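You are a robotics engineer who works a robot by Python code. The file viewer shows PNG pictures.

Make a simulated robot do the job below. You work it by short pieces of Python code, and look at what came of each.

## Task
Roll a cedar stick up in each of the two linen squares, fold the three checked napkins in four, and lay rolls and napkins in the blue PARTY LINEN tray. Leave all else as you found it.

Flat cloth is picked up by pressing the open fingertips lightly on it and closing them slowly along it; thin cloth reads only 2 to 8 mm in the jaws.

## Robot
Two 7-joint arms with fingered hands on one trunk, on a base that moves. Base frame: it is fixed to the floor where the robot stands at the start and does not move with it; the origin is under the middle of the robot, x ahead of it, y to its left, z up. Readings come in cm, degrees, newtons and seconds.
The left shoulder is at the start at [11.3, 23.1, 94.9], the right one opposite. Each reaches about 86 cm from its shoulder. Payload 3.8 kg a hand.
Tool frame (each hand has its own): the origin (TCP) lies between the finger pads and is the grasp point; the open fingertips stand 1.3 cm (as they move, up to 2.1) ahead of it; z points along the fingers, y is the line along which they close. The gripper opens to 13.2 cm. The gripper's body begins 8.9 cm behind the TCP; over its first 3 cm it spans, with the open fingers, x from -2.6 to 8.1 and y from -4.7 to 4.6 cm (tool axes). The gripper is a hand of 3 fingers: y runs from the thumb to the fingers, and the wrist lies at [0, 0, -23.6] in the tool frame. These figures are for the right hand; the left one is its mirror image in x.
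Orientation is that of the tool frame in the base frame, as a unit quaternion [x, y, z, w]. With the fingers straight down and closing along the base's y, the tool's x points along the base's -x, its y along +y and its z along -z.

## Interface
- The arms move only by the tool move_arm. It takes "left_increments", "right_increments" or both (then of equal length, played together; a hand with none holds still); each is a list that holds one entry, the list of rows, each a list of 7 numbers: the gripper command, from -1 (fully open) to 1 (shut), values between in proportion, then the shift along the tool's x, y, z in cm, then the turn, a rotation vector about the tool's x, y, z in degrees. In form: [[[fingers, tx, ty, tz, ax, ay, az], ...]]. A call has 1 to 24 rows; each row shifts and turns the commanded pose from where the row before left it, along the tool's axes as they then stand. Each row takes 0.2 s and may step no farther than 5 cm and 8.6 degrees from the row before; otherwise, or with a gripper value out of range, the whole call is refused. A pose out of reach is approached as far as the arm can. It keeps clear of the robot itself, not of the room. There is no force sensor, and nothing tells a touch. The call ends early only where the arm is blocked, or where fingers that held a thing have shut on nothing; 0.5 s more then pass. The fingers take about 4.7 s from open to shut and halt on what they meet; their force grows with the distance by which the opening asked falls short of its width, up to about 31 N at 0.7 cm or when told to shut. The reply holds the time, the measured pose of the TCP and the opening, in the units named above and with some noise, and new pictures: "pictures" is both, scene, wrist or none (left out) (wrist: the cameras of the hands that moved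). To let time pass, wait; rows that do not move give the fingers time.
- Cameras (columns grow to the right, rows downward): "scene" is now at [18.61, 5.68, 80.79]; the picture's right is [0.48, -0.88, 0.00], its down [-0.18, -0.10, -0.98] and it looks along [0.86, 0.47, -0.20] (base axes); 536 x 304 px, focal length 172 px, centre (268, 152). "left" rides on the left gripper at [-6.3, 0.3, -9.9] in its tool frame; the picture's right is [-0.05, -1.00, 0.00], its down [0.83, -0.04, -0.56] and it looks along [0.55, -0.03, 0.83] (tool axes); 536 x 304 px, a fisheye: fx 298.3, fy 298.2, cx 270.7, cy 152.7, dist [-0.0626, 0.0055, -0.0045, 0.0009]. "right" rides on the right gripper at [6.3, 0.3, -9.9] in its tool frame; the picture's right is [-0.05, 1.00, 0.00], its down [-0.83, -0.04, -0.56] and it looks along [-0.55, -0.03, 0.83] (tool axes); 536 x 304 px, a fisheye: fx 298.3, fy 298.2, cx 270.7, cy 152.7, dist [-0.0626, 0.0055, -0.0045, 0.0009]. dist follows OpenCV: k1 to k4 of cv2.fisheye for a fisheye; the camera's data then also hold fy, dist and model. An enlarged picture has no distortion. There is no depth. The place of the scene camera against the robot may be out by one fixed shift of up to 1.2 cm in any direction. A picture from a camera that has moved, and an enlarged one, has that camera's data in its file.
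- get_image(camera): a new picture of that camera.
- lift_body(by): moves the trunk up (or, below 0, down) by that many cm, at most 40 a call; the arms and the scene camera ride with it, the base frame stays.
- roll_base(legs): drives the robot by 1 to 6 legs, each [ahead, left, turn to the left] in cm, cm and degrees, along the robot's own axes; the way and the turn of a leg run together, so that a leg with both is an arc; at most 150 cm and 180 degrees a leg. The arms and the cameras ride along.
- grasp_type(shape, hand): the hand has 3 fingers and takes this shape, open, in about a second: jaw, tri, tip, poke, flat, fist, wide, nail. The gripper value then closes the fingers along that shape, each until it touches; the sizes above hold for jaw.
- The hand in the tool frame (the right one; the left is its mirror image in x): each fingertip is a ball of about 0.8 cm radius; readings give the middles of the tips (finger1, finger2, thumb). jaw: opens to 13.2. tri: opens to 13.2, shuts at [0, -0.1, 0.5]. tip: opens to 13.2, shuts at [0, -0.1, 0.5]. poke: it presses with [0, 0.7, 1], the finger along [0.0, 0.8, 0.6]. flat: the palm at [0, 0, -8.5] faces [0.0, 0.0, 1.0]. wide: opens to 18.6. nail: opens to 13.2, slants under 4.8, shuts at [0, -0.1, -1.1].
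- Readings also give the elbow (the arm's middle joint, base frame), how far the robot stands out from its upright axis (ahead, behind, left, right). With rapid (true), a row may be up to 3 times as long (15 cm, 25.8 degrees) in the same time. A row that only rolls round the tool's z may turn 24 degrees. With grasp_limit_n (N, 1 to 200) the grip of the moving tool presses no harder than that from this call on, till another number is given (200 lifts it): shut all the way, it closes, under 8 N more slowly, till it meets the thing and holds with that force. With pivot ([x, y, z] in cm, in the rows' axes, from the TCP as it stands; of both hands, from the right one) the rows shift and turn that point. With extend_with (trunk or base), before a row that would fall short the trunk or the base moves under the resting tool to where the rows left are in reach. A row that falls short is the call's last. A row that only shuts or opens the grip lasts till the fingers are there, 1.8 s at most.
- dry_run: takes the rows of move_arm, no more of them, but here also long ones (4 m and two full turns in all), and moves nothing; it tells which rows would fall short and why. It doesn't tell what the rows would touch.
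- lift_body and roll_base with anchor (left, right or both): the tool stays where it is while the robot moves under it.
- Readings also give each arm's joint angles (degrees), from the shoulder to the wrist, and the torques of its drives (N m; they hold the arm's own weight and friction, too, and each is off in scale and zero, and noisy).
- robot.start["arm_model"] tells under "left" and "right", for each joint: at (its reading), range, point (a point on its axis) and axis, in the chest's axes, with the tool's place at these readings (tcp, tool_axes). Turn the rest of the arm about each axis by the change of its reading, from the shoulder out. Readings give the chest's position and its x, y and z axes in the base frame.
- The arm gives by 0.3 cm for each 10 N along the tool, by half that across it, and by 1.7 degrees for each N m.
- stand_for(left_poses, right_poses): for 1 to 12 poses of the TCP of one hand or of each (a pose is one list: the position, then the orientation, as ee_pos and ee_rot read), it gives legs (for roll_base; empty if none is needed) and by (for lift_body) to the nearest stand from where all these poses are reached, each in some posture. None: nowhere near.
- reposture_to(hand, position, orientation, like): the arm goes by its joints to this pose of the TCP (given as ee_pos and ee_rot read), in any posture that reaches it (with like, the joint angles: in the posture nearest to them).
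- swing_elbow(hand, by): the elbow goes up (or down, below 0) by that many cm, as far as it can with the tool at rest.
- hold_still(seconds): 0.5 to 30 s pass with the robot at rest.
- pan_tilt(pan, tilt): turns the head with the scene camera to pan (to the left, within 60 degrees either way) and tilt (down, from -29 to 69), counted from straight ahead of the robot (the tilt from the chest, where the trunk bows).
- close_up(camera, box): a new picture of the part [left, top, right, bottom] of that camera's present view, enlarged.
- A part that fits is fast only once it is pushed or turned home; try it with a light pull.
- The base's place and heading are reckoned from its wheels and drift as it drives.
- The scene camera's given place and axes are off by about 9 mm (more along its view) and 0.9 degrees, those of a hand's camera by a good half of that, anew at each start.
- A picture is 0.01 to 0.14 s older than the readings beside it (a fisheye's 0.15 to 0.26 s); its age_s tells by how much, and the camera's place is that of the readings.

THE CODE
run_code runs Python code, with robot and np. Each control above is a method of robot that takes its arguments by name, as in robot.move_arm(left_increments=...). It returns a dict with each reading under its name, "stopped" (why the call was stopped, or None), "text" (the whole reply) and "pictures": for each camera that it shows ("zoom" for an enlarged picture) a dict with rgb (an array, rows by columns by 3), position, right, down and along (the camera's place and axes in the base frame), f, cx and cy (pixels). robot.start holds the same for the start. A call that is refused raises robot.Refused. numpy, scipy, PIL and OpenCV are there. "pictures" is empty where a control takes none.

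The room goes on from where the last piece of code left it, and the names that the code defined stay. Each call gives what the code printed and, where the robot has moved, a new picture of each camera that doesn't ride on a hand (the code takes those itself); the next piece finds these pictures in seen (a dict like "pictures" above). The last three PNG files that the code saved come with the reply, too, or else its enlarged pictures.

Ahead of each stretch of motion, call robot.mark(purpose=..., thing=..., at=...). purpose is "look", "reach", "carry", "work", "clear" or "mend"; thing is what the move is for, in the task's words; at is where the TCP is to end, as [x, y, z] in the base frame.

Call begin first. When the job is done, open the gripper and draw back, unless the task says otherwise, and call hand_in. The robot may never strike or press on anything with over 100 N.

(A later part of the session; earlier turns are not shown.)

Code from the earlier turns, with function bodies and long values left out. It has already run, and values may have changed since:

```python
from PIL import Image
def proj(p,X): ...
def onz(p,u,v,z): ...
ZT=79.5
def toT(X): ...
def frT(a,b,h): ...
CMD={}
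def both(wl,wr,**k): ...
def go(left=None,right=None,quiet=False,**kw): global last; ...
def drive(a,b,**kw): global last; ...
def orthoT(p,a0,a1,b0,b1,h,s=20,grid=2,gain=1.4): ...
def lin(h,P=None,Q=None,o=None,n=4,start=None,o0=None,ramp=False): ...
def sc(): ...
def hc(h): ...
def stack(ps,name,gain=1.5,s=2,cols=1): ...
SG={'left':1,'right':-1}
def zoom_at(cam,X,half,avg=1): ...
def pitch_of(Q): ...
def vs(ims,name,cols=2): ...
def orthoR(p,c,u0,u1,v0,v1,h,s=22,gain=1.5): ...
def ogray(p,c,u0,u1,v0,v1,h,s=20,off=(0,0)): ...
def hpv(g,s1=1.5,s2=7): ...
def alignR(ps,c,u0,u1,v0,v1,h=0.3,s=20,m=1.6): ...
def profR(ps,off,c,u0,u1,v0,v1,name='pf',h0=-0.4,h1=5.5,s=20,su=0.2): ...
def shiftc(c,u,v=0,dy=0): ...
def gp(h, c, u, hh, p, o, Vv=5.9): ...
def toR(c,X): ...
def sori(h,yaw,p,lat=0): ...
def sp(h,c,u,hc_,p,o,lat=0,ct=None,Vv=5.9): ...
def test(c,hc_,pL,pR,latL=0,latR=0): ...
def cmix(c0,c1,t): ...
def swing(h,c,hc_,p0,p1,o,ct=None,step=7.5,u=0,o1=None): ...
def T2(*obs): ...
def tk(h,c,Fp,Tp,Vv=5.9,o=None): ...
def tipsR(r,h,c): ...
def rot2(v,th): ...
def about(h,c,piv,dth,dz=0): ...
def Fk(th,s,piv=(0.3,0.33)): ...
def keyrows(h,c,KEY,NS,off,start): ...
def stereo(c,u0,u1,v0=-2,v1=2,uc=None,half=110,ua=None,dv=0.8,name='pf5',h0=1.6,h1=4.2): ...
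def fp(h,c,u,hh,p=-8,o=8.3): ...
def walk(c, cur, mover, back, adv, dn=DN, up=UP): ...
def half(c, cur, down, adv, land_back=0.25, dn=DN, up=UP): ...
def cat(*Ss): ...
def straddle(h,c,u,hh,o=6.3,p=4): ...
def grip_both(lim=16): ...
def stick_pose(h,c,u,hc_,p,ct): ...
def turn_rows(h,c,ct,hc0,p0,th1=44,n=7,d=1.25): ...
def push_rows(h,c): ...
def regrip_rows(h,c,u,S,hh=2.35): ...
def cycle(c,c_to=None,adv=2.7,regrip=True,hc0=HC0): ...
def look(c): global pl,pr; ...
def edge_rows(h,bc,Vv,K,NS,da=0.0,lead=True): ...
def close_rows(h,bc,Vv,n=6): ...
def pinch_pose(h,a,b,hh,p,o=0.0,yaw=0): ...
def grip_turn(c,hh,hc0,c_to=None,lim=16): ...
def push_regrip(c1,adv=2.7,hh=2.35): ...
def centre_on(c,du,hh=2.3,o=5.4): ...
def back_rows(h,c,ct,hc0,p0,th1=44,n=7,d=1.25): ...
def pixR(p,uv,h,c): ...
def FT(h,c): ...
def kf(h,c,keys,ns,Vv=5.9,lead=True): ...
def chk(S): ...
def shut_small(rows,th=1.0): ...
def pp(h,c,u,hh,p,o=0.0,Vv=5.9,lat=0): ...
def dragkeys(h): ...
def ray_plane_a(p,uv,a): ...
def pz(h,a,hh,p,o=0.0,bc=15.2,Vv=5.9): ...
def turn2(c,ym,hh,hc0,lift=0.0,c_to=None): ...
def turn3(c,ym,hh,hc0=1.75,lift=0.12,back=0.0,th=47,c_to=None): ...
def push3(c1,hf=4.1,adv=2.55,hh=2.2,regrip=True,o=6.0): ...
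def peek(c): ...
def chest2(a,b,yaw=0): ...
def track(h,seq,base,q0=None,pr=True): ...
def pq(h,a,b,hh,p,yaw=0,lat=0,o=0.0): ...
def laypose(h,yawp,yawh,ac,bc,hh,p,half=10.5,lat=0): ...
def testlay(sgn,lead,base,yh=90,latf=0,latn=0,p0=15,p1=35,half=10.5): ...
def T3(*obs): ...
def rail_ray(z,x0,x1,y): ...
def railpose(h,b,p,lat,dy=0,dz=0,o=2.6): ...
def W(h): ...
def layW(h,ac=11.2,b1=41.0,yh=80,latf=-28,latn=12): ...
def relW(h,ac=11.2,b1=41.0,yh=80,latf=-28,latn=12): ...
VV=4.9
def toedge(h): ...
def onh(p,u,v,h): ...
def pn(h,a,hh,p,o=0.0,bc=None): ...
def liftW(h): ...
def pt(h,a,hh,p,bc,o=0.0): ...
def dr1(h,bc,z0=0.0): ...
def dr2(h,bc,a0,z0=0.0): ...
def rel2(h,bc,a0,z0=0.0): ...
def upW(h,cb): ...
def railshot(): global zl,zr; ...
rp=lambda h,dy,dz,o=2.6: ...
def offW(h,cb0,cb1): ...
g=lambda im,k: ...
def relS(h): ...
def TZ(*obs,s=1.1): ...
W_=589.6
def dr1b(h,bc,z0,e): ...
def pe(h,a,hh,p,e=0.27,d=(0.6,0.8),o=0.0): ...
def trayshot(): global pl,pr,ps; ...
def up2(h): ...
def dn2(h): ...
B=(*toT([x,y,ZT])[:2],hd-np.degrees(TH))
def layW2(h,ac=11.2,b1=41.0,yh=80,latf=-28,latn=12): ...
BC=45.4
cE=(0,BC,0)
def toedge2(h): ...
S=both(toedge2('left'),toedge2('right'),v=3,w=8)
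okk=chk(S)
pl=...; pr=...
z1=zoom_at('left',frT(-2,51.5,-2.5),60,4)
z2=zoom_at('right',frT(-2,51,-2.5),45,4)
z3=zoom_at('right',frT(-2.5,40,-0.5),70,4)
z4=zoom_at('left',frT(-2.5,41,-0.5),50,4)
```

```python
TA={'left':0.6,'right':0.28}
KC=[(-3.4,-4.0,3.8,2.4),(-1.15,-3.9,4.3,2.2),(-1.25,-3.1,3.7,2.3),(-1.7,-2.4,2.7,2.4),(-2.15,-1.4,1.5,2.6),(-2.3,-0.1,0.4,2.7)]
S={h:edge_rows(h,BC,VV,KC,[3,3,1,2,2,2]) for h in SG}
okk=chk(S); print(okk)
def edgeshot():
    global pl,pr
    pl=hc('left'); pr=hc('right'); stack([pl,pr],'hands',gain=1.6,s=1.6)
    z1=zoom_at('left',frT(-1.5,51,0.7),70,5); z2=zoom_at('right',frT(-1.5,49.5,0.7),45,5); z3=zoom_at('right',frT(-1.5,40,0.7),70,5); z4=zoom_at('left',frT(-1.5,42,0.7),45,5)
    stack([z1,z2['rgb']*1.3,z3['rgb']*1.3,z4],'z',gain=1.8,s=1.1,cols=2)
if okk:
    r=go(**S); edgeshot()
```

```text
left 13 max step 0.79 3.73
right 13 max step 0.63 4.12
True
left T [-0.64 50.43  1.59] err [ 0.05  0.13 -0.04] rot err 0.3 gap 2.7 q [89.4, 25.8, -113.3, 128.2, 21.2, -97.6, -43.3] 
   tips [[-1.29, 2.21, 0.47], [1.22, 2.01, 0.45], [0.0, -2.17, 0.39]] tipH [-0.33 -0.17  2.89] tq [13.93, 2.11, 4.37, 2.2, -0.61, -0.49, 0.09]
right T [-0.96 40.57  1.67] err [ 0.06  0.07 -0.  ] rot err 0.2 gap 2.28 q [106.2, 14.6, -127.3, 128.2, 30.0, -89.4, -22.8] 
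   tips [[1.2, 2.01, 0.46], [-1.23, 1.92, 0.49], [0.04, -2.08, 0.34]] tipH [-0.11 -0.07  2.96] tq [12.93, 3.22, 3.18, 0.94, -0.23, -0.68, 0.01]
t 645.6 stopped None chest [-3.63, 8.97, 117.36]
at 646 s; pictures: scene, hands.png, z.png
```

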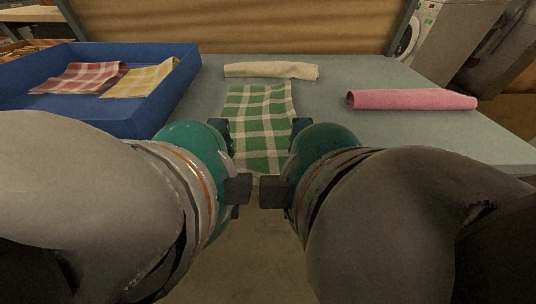

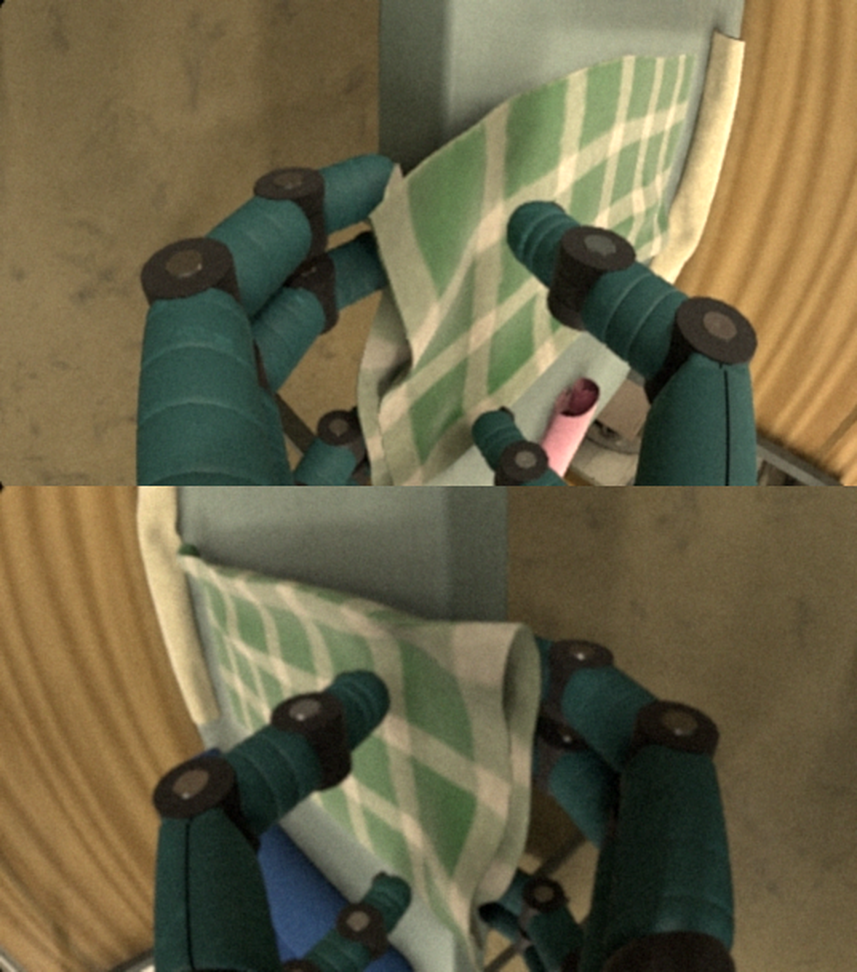

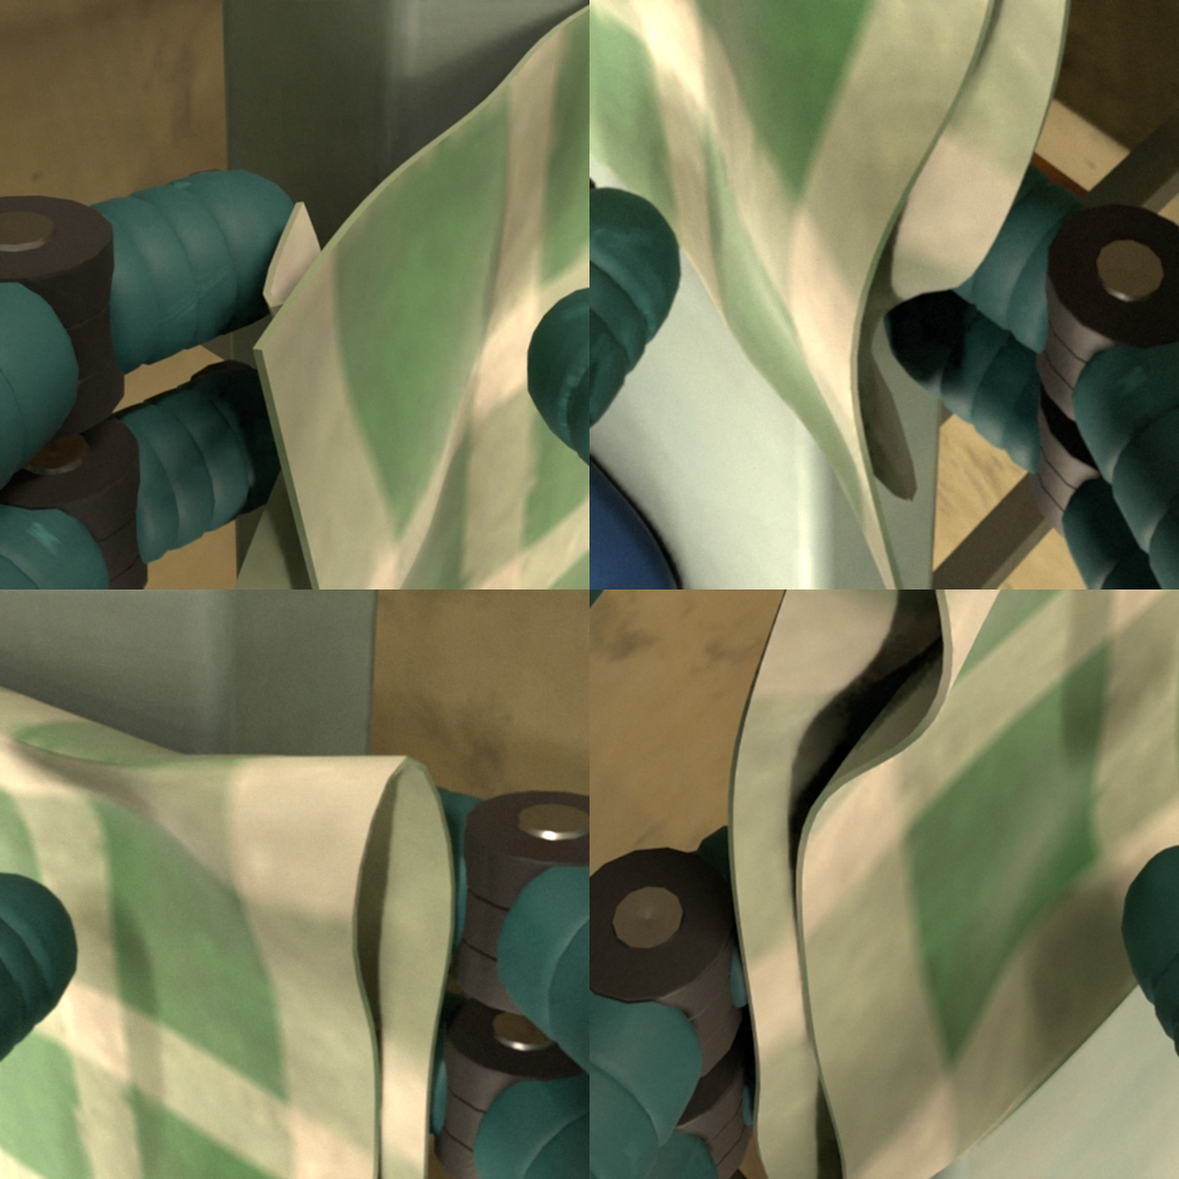

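```python
robot.mark(purpose='mend',thing='green checked napkin',at=[float(x) for x in frT(-1.5,50.3,0)])
S={'left':edge_rows('left',BC,VV,[(-3.0,-2.2,1.9,2.7),(-3.3,-4.7,3.4,2.3)],[3,4])}
okk=chk(S); print(okk)
if okk:
    r=go(**S)
    pl=hc('left'); pr=hc('right'); stack([pl,pr],'hands',gain=1.6,s=1.6)
    z1=zoom_at('left',frT(-1.5,51,-2),70,5); z2=zoom_at('right',frT(-1.5,50.5,-2),45,5)
    stack([z1,z2['rgb']*1.3],'z',gain=1.8,s=1.1,cols=2)
```

```text
left 7 max step 0.4 0.7
True
left T [ 0.39 50.47 -0.97] err [ 0.08  0.17 -0.09] rot err 0.3 gap 7.94 q [87.4, 25.1, -115.1, 123.5, 18.8, -94.2, -43.8] 
   tips [[-1.16, 4.7, 0.55], [1.31, 4.67, 0.59], [0.01, -4.91, 0.46]] tipH [-4.74 -4.75  2.25] tq [13.32, 1.6, 4.08, 2.2, -0.7, -0.47, 0.08]
t 647.8 stopped None chest [-3.63, 8.97, 117.36]
at 648 s; pictures: scene, hands.png, z.png
```

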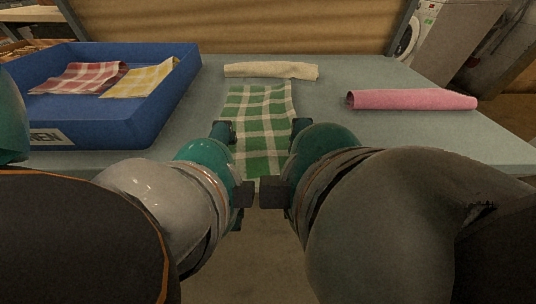

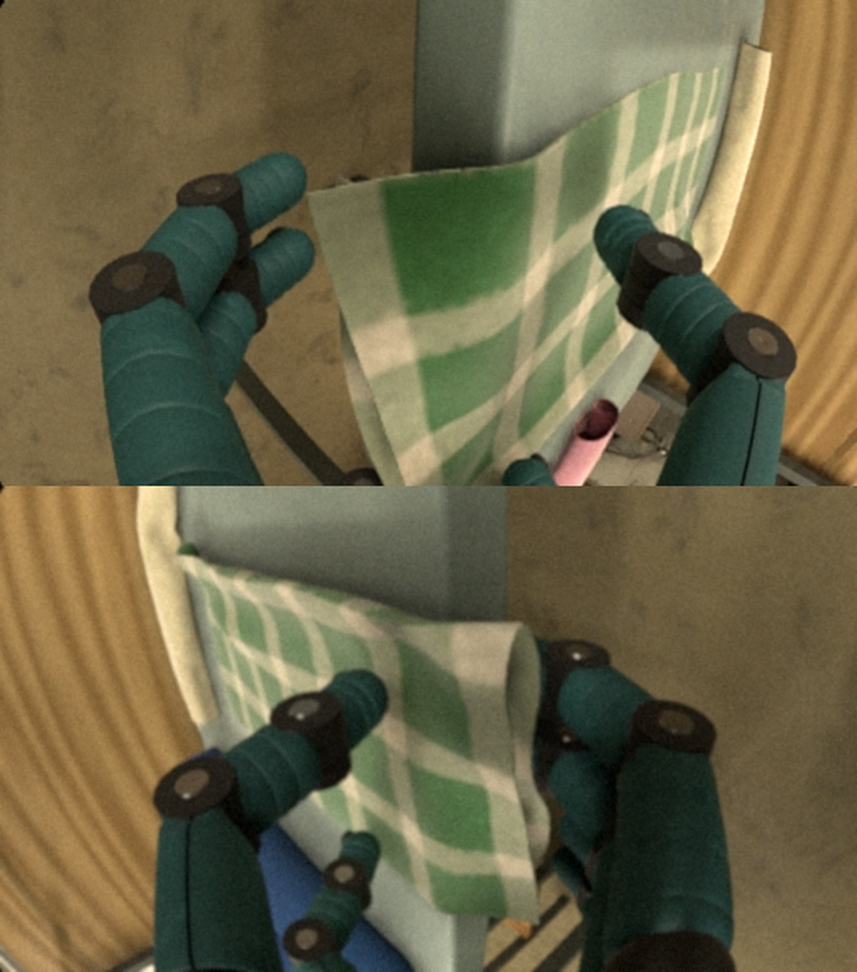

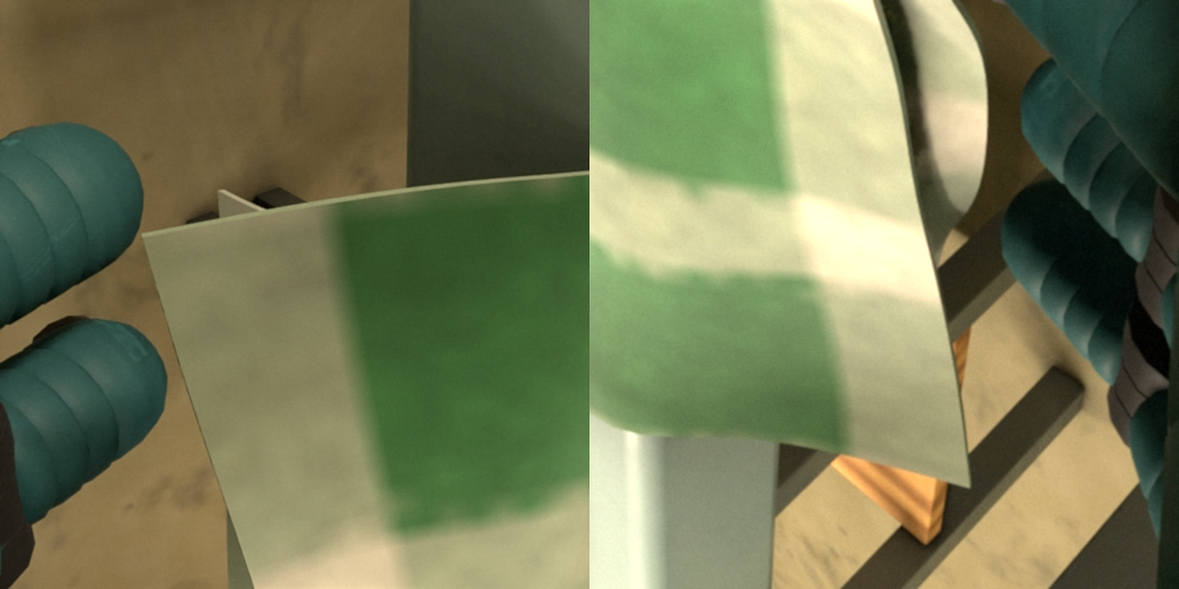

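```python
print('upper',TZ((z1,143,234),(z2,970-W_,488)))
for hh in (-2,-2.5,-3,-3.5,-4):
    X=toT(onz(z1,219/1.1,189/1.1,ZT+hh)); print(np.round(X,2),'r',round(float(np.hypot(X[0]-0.4,X[2]-0.2)),2), np.round(proj(z2,frT(*X))*1.1+[W_,0]))
```

```text
upper (array([-3.44, 52.54, -1.7 ]), [0.07, 0.07])
[-2.45 52.48 -2.  ] r 3.6 [913. 416.]
[-2.11 52.18 -2.5 ] r 3.68 [917. 360.]
[-1.76 51.89 -3.  ] r 3.86 [920. 306.]
[-1.42 51.59 -3.5 ] r 4.12 [924. 254.]
[-1.07 51.29 -4.  ] r 4.45 [928. 203.]
at 648 s; pictures: none, as the robot has not moved
```

```python
KD=[(-1.8,-4.95,4.4,2.1),(-0.25,-4.65,5.2,2.0),(-0.95,-3.8,4.0,2.2),(-1.55,-3.1,2.9,2.3),(-2.0,-2.3,2.0,2.5),(-2.3,-1.4,1.2,2.6),(-2.35,-0.1,0.4,2.7)]
S={'left':edge_rows('left',BC,VV,KD,[2,3,2,1,1,2,2])}
okk=chk(S); print(okk)
if okk:
    r=go(**S); edgeshot()
```

```text
left 13 max step 0.94 2.25
True
left T [-0.74 50.44  1.58] err [-0.03  0.14 -0.05] rot err 0.1 gap 2.64 q [88.7, 26.3, -112.3, 128.3, 21.6, -97.5, -44.2] 
   tips [[-1.22, 2.02, 0.51], [1.22, 1.98, 0.51], [-0.01, -2.14, 0.38]] tipH [-0.22 -0.19  2.84] tq [13.98, 2.28, 4.42, 2.21, -0.53, -0.46, 0.03]
t 650.9 stopped None chest [-3.63, 8.96, 117.36]
at 651 s; pictures: scene, hands.png, z.png
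```

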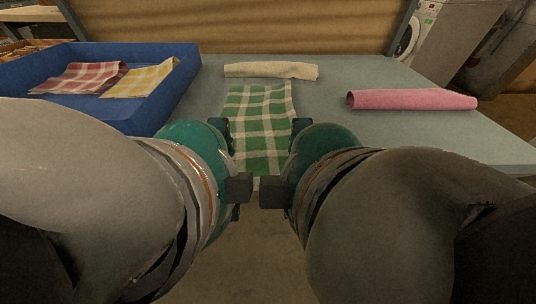

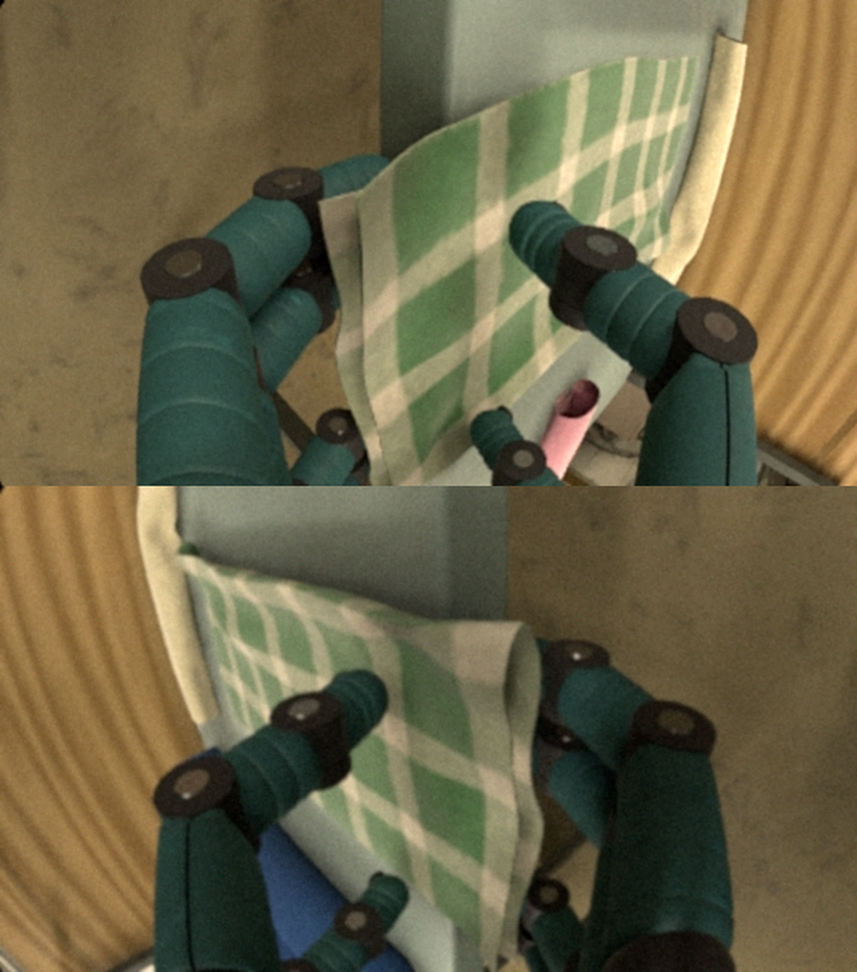

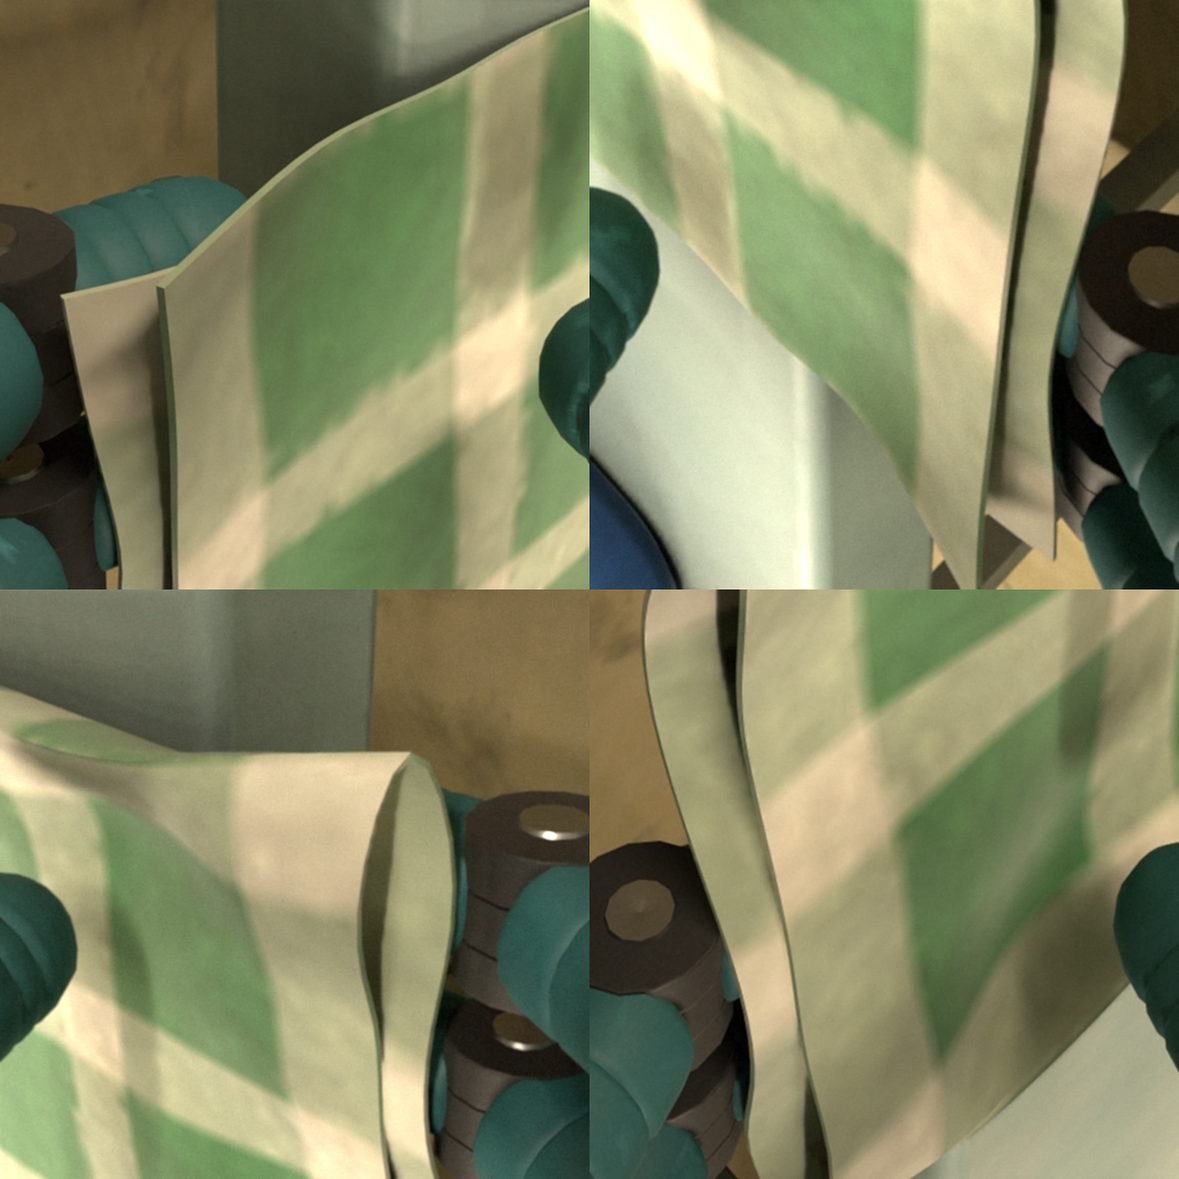

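```python
robot.mark(purpose='work',thing='green checked napkin',at=[float(x) for x in frT(-1.3,45.4,1)])
S={h:lin(h,*pn(h,-1.9,1.05,45)[:2],o=0,n=3) for h in SG}
okk=chk(S); print(okk)
if okk:
    r=go(**S,grasp_limit_n=12)
    pl=hc('left'); pr=hc('right'); stack([pl,pr],'hands',gain=1.6,s=1.6)
    S=both(liftW('left'),liftW('right'),v=3,w=6); okk=chk(S); print(okk)
    if okk and max(r['left_finger_gap'],r['right_finger_gap'])<0.8:
        robot.mark(purpose='carry',thing='green checked napkin',at=[float(x) for x in frT(23,89.7,4)])
        r=go(**S)
        pl=hc('left'); pr=hc('right'); stack([pl,pr],'hands2',gain=1.6,s=1.6)
```

```text
left 3 max step 0.32 0.17
right 3 max step 0.32 0.68
True
left T [-1.65 50.43  1.36] err [ 0.01  0.13 -0.04] rot err 0.1 gap 0.0 q [88.1, 25.7, -112.4, 129.1, 21.7, -98.6, -43.6] 
   tips [[-1.24, 0.78, 0.63], [1.21, 0.85, 0.63], [-0.06, -1.06, 0.43]] tipH [0.36 0.32 1.8 ] tq [12.8, 1.47, 3.98, 2.29, -0.68, -0.56, 0.11]
right T [-1.9  40.59  1.51] err [0.07 0.09 0.01] rot err 0.2 gap 0.0 q [106.1, 15.0, -126.5, 129.2, 31.0, -88.4, -23.1] 
   tips [[1.09, 0.75, 0.61], [-1.09, 1.06, 0.47], [-0.01, -0.63, 0.51]] tipH [0.55 0.43 1.6 ] tq [12.79, 4.12, 3.17, 1.11, -0.15, -0.52, 0.02]
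t 652.0 stopped None chest [-3.63, 8.97, 117.36]
left 18 max step 3.07 5.51
right 18 max step 3.07 5.51
True
left T [14.37 50.48 36.39] err [-0.06  0.18 -0.08] rot err 0.2 gap 0.0 q [123.4, 47.6, -81.7, 89.9, 99.3, -86.5, -110.8] 
   tips [[-1.24, 0.62, 0.63], [1.15, 0.28, 0.63], [-0.03, -0.85, 0.49]] tipH [35.59 35.7  36.22] tq [16.7, 3.44, 5.89, -1.01, -0.49, -0.18, 0.13]
right T [14.1  40.68 36.52] err [-0.01  0.18 -0.05] rot err 0.2 gap 0.0 q [139.8, 46.5, -106.0, 89.9, 114.7, -71.4, -115.8] 
   tips [[1.26, 0.56, 0.65], [-1.12, 0.71, 0.51], [0.06, -0.52, 0.43]] tipH [35.72 35.8  36.29] tq [14.69, 4.23, 4.96, -4.74, -0.21, 0.01, 0.08]
t 656.9 stopped None chest [-3.67, 8.94, 117.42]
at 657 s; pictures: scene, hands.png, hands2.png
```

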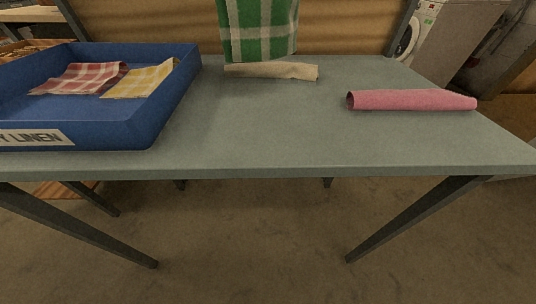

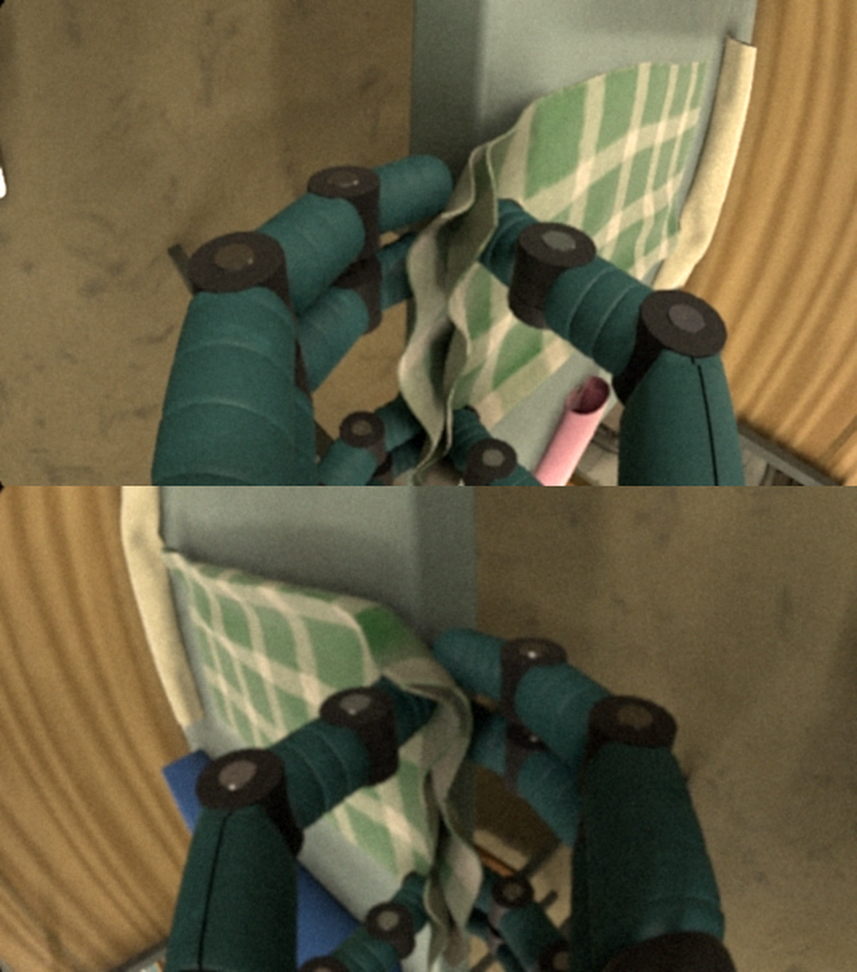

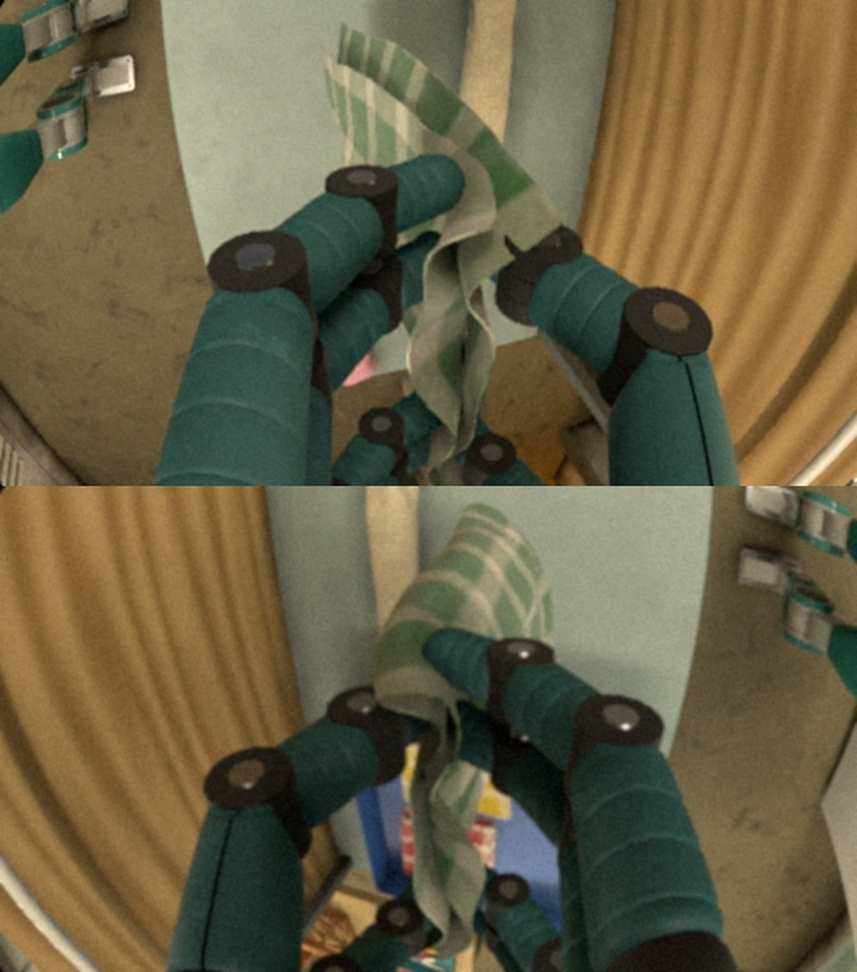

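```python
robot.mark(purpose='carry',thing='green checked napkin',at=[float(x) for x in frT(24,73.4,4)])
r=robot.pan_tilt(pan=0,tilt=30); last=r
r=drive(-28.8,74.2)
print([np.round(toT(CMD[h][0]),1) for h in SG])
ps=sc(); pl=hc('left'); pr=hc('right')
cb=toT((CMD['left'][0]+CMD['right'][0])/2)[1]
z=zoom_at('scene',frT(24,cb,6),60,4); z1=zoom_at('left',frT(23,cb+6,8),55,4); z2=zoom_at('right',frT(23,cb-6,8),55,4)
stack([z,z1,z2['rgb']*1.3],'z',gain=1.6,s=1.1,cols=2)
vs([orthoT(p,12,44,60,88,1.0,s=15,gain=gn) for p,gn in ((ps,1.4),(pl,1.6),(pr,1.9))],'o',cols=3)
```

```text
base [-29.06  73.62] 5.9 None [56.0, 28.0, 38.0, 36.0]
[array([22.8, 78.8, 36.4]), array([22.6, 69. , 36.6])]
at 663 s; pictures: scene, z.png, o.png
```

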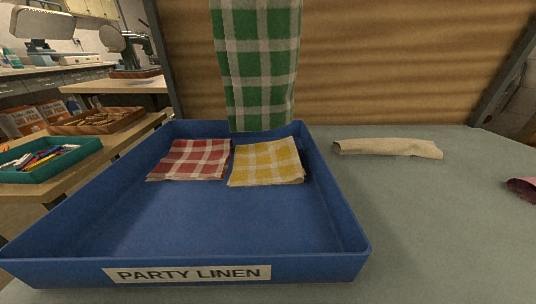

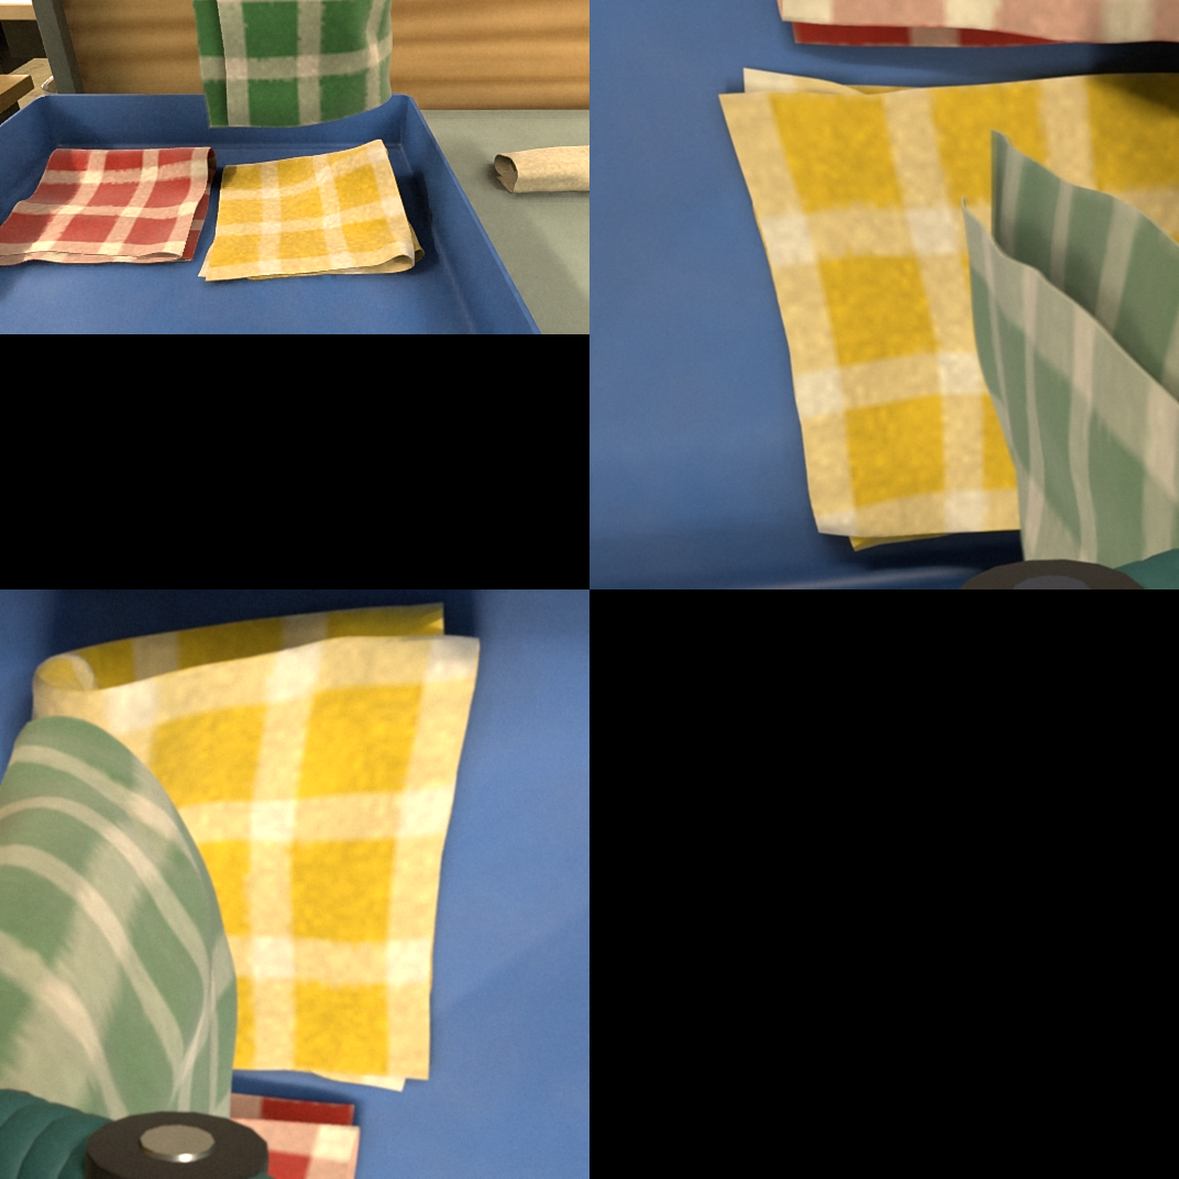

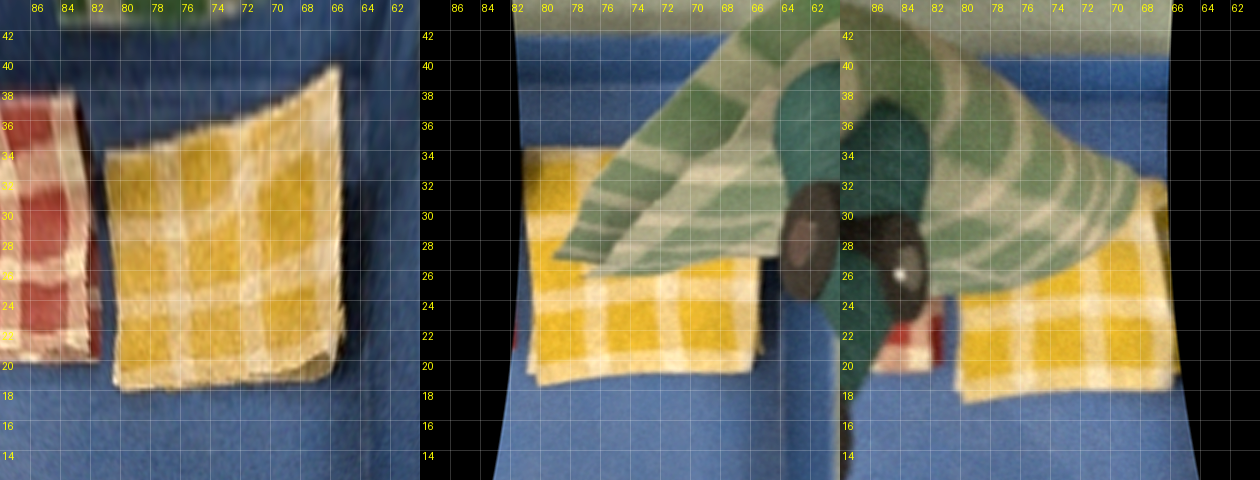

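```python
print('outer L',TZ((z,209,127),(z1,993-W_,131)))
print('inner L',TZ((z,227,124),(z1,963-W_,197)))
print('R?',TZ((z,390,103),(z2,45,717-W_)))
print('yel near L',TZ((z,205,280),(z1,720-W_,95),(z2,429,1079-W_)))
print('yel near R',TZ((z,414,262),(z1,818-W_,531),(z2,479,641-W_)))
print('yel far R',TZ((z,384,141),(z2,60,690-W_)))
zz=zoom_at('scene',frT(24,cb,18),70,4); stack([zz],'z',gain=1.6,s=2)
stack([pl,pr],'hands',gain=1.6,s=1.6)
```

```text
outer L (array([25.23, 80.2 ,  8.64]), [0.08, 0.08])
inner L (array([24.2 , 78.7 ,  9.33]), [0.06, 0.06])
R? (array([29.32, 66.91,  8.93]), [0.24, 0.24])
yel near L (array([17.74, 80.  ,  1.05]), [0.12, 0.71, 0.74])
yel near R (array([18.69, 66.11,  1.67]), [0.11, 0.7, 0.7])
yel far R (array([29.92, 66.82,  5.29]), [0.05, 0.05])
at 663 s; pictures: z.png, hands.png
```

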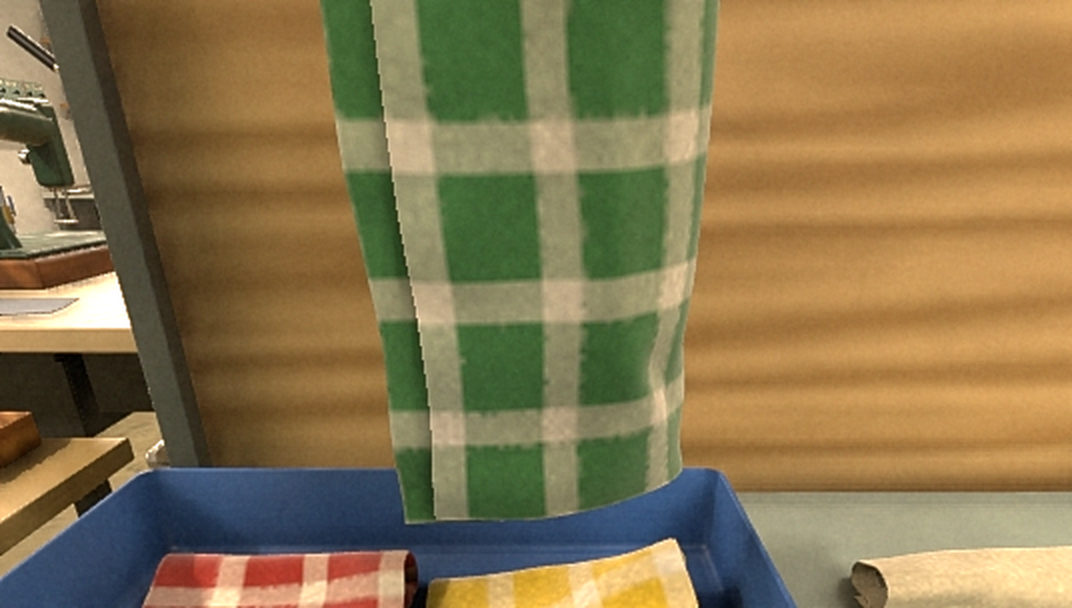

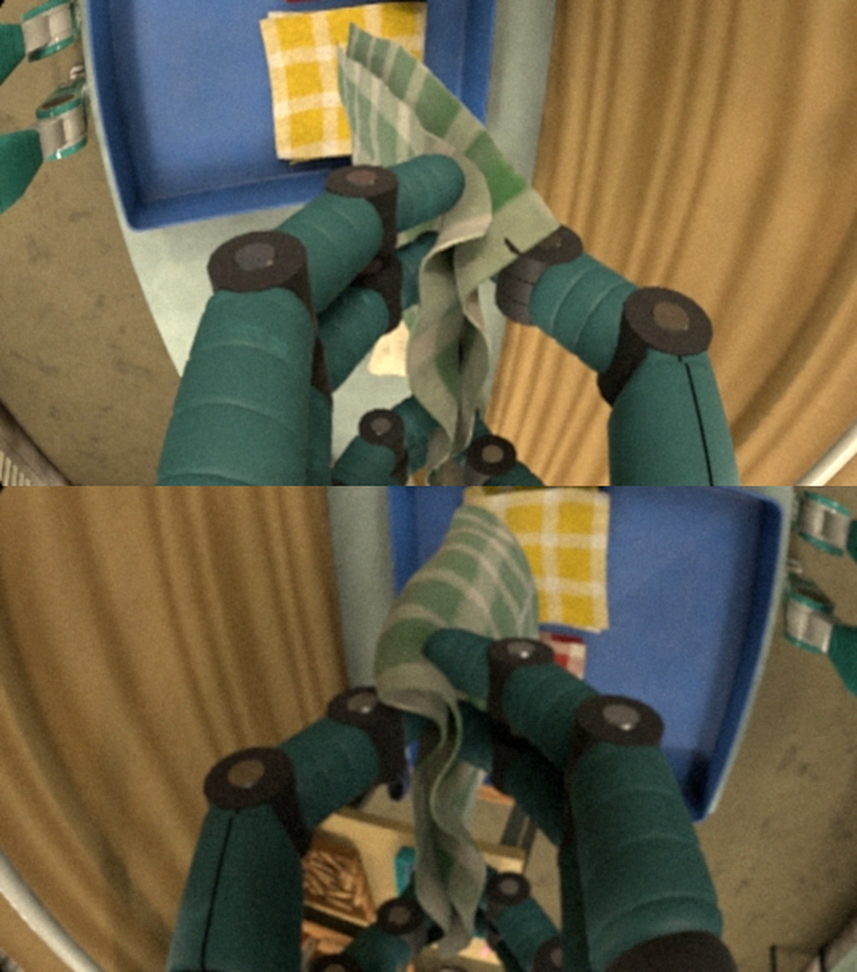

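```python
robot.mark(purpose='carry',thing='green checked napkin',at=[float(x) for x in frT(24,89.8,4)])
r=drive(-29.0,89.9)
print([np.round(toT(CMD[h][0]),1) for h in SG])
bc=89.8; E=0.15
def dn3(h): return [pe(h,14,33.5,15,E,(0,1)),pe(h,10.3,30.3,12,E,(0,1))]
def dn4(h): return [pe(h,12,28.0,12,E,(0,1)),pe(h,15,26.6,12,E,(0,1)),pe(h,19,25.6,13,E,(0,1)),pe(h,21.5,25.3,14,E,(0,1))]
S=both(dn3('left')+dn4('left'),dn3('right')+dn4('right'),v=1.7)
okk=chk(S); print(okk)
if okk:
    r=go(**S); 
    ps=sc(); z=zoom_at('scene',frT(20,88,4),75,4); stack([z],'z',gain=1.5,s=2)
    z1=zoom_at('left',frT(20,91,2),75,3); z2=zoom_at('right',frT(20,87,2),75,3); stack([z1,z2['rgb']*1.3],'zr',gain=1.6,s=1.1,cols=2)
```

```text
base [-29.16  90.15] 5.7 None [56.0, 28.0, 38.0, 36.0]
[array([23. , 95.2, 36.4]), array([22.8, 85.4, 36.5])]
left 18 max step 1.93 1.01
right 18 max step 1.94 1.02
True
left T [21.61 94.58 25.99] err [ 0.03 -0.12  0.05] rot err 0.3 gap 0.0 q [114.4, 45.5, -84.8, 95.0, 95.8, -80.5, -106.4] 
   tips [[-1.24, 0.62, 0.63], [1.15, 0.28, 0.63], [-0.03, -0.85, 0.49]] tipH [25.23 25.31 25.72] tq [16.29, 3.62, 6.08, -0.68, -0.39, -0.14, 0.05]
right T [21.17 84.78 25.73] err [-0.01 -0.12 -0.01] rot err 0.2 gap 0.0 q [130.8, 45.3, -108.5, 96.9, 110.0, -63.4, -110.2] 
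   tips [[1.26, 0.56, 0.65], [-1.12, 0.71, 0.51], [0.01, -0.65, 0.5]] tipH [24.96 25.07 25.4 ] tq [14.88, 3.5, 5.02, -4.23, -0.19, -0.06, 0.11]
t 669.8 stopped None chest [0.37, 54.03, 117.48]
at 670 s; pictures: scene, z.png, zr.png
```

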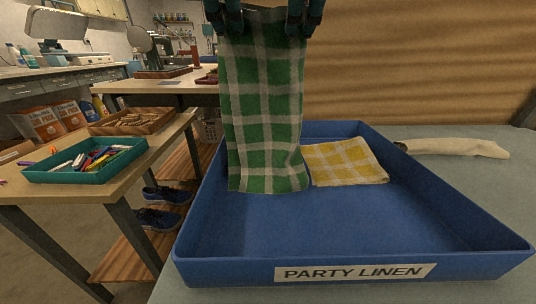

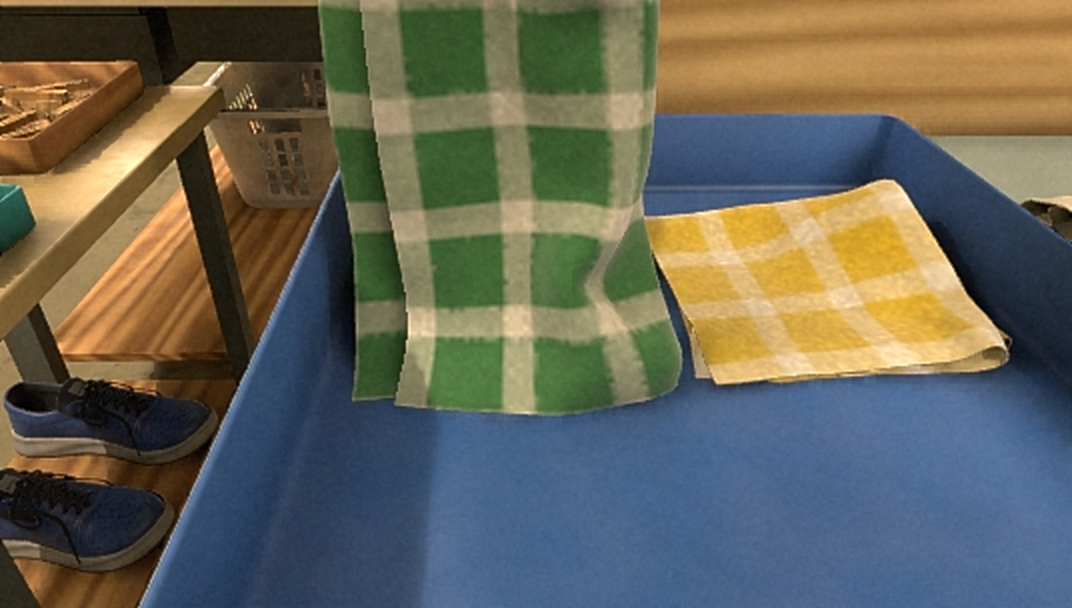

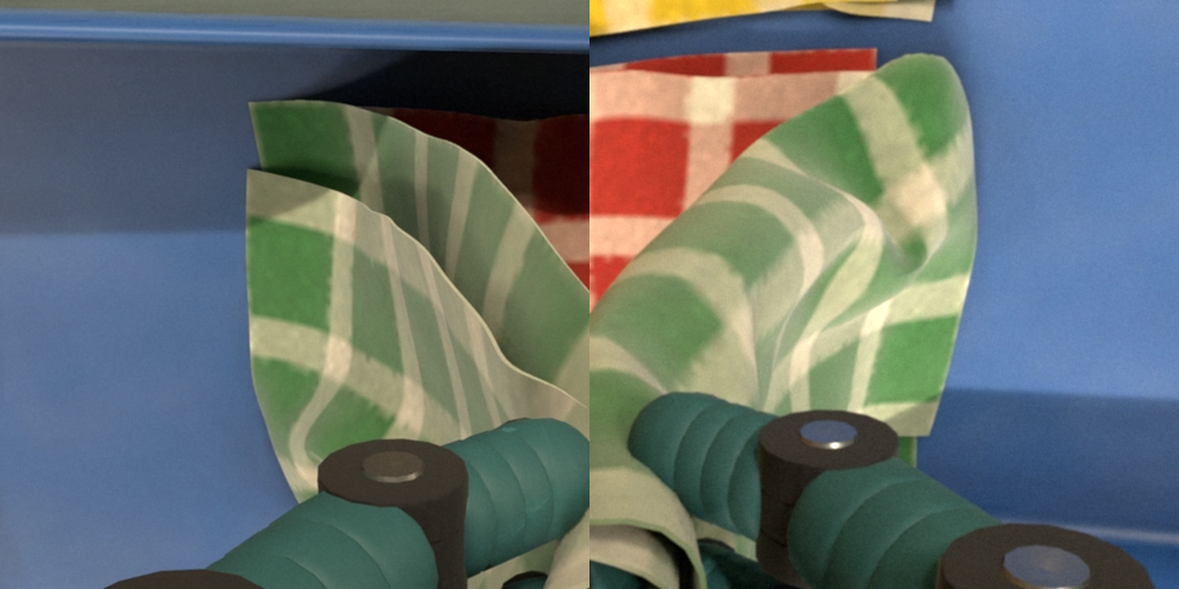

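```python
print('hem L',np.round(toT(onz(z1,249/1.1,102/1.1,ZT+0.6)),2),'inner',np.round(toT(onz(z1,247/1.1,169/1.1,ZT+0.9)),2),'R',np.round(toT(onz(z2,(945-W_)/1.1,58/1.1,ZT+1.2)),2))
robot.mark(purpose='work',thing='green checked napkin',at=[float(x) for x in frT(25,89.8,4.2)])
def dn5(h): return [pe(h,24.3,25.8,15,E,(0,1)),pe(h,27.3,24.8,18,E,(0.2,1)),pe(h,31,21.4,22,E,(0.2,1)),pe(h,35.0,16.2,26,E,(0.2,1))]
S=both(dn5('left'),dn5('right'),v=1.6)
okk=chk(S); print(okk)
if okk:
    r=go(**S); trayshot()
```

```text
hem L [17.9  96.65  0.6 ] inner [17.6  94.74  0.9 ] R [17.56 81.43  1.2 ]
left 13 max step 1.6 1.47
right 13 max step 1.59 1.49
True
left T [35.04 94.56 16.89] err [ 0.03 -0.14  0.09] rot err 0.3 gap 0.0 q [105.7, 34.6, -91.9, 72.6, 80.0, -64.5, -114.7] 
   tips [[-1.24, 0.62, 0.63], [1.15, 0.28, 0.63], [-0.03, -0.85, 0.49]] tipH [16.06 16.2  16.83] tq [18.4, 3.58, 5.44, -0.76, -0.43, -0.03, 0.05]
right T [34.57 84.76 16.57] err [ 0.02 -0.14 -0.03] rot err 0.2 gap 0.0 q [118.0, 33.0, -114.2, 74.5, 96.4, -50.1, -113.3] 
   tips [[1.26, 0.56, 0.65], [-1.12, 0.71, 0.51], [0.01, -0.44, 0.45]] tipH [15.74 15.8  16.36] tq [17.41, 4.9, 4.44, -3.96, -0.26, 0.21, 0.0]
t 673.0 stopped None chest [0.45, 54.02, 117.43]
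at 673 s; pictures: scene, z.png, hands.png, o.png
```

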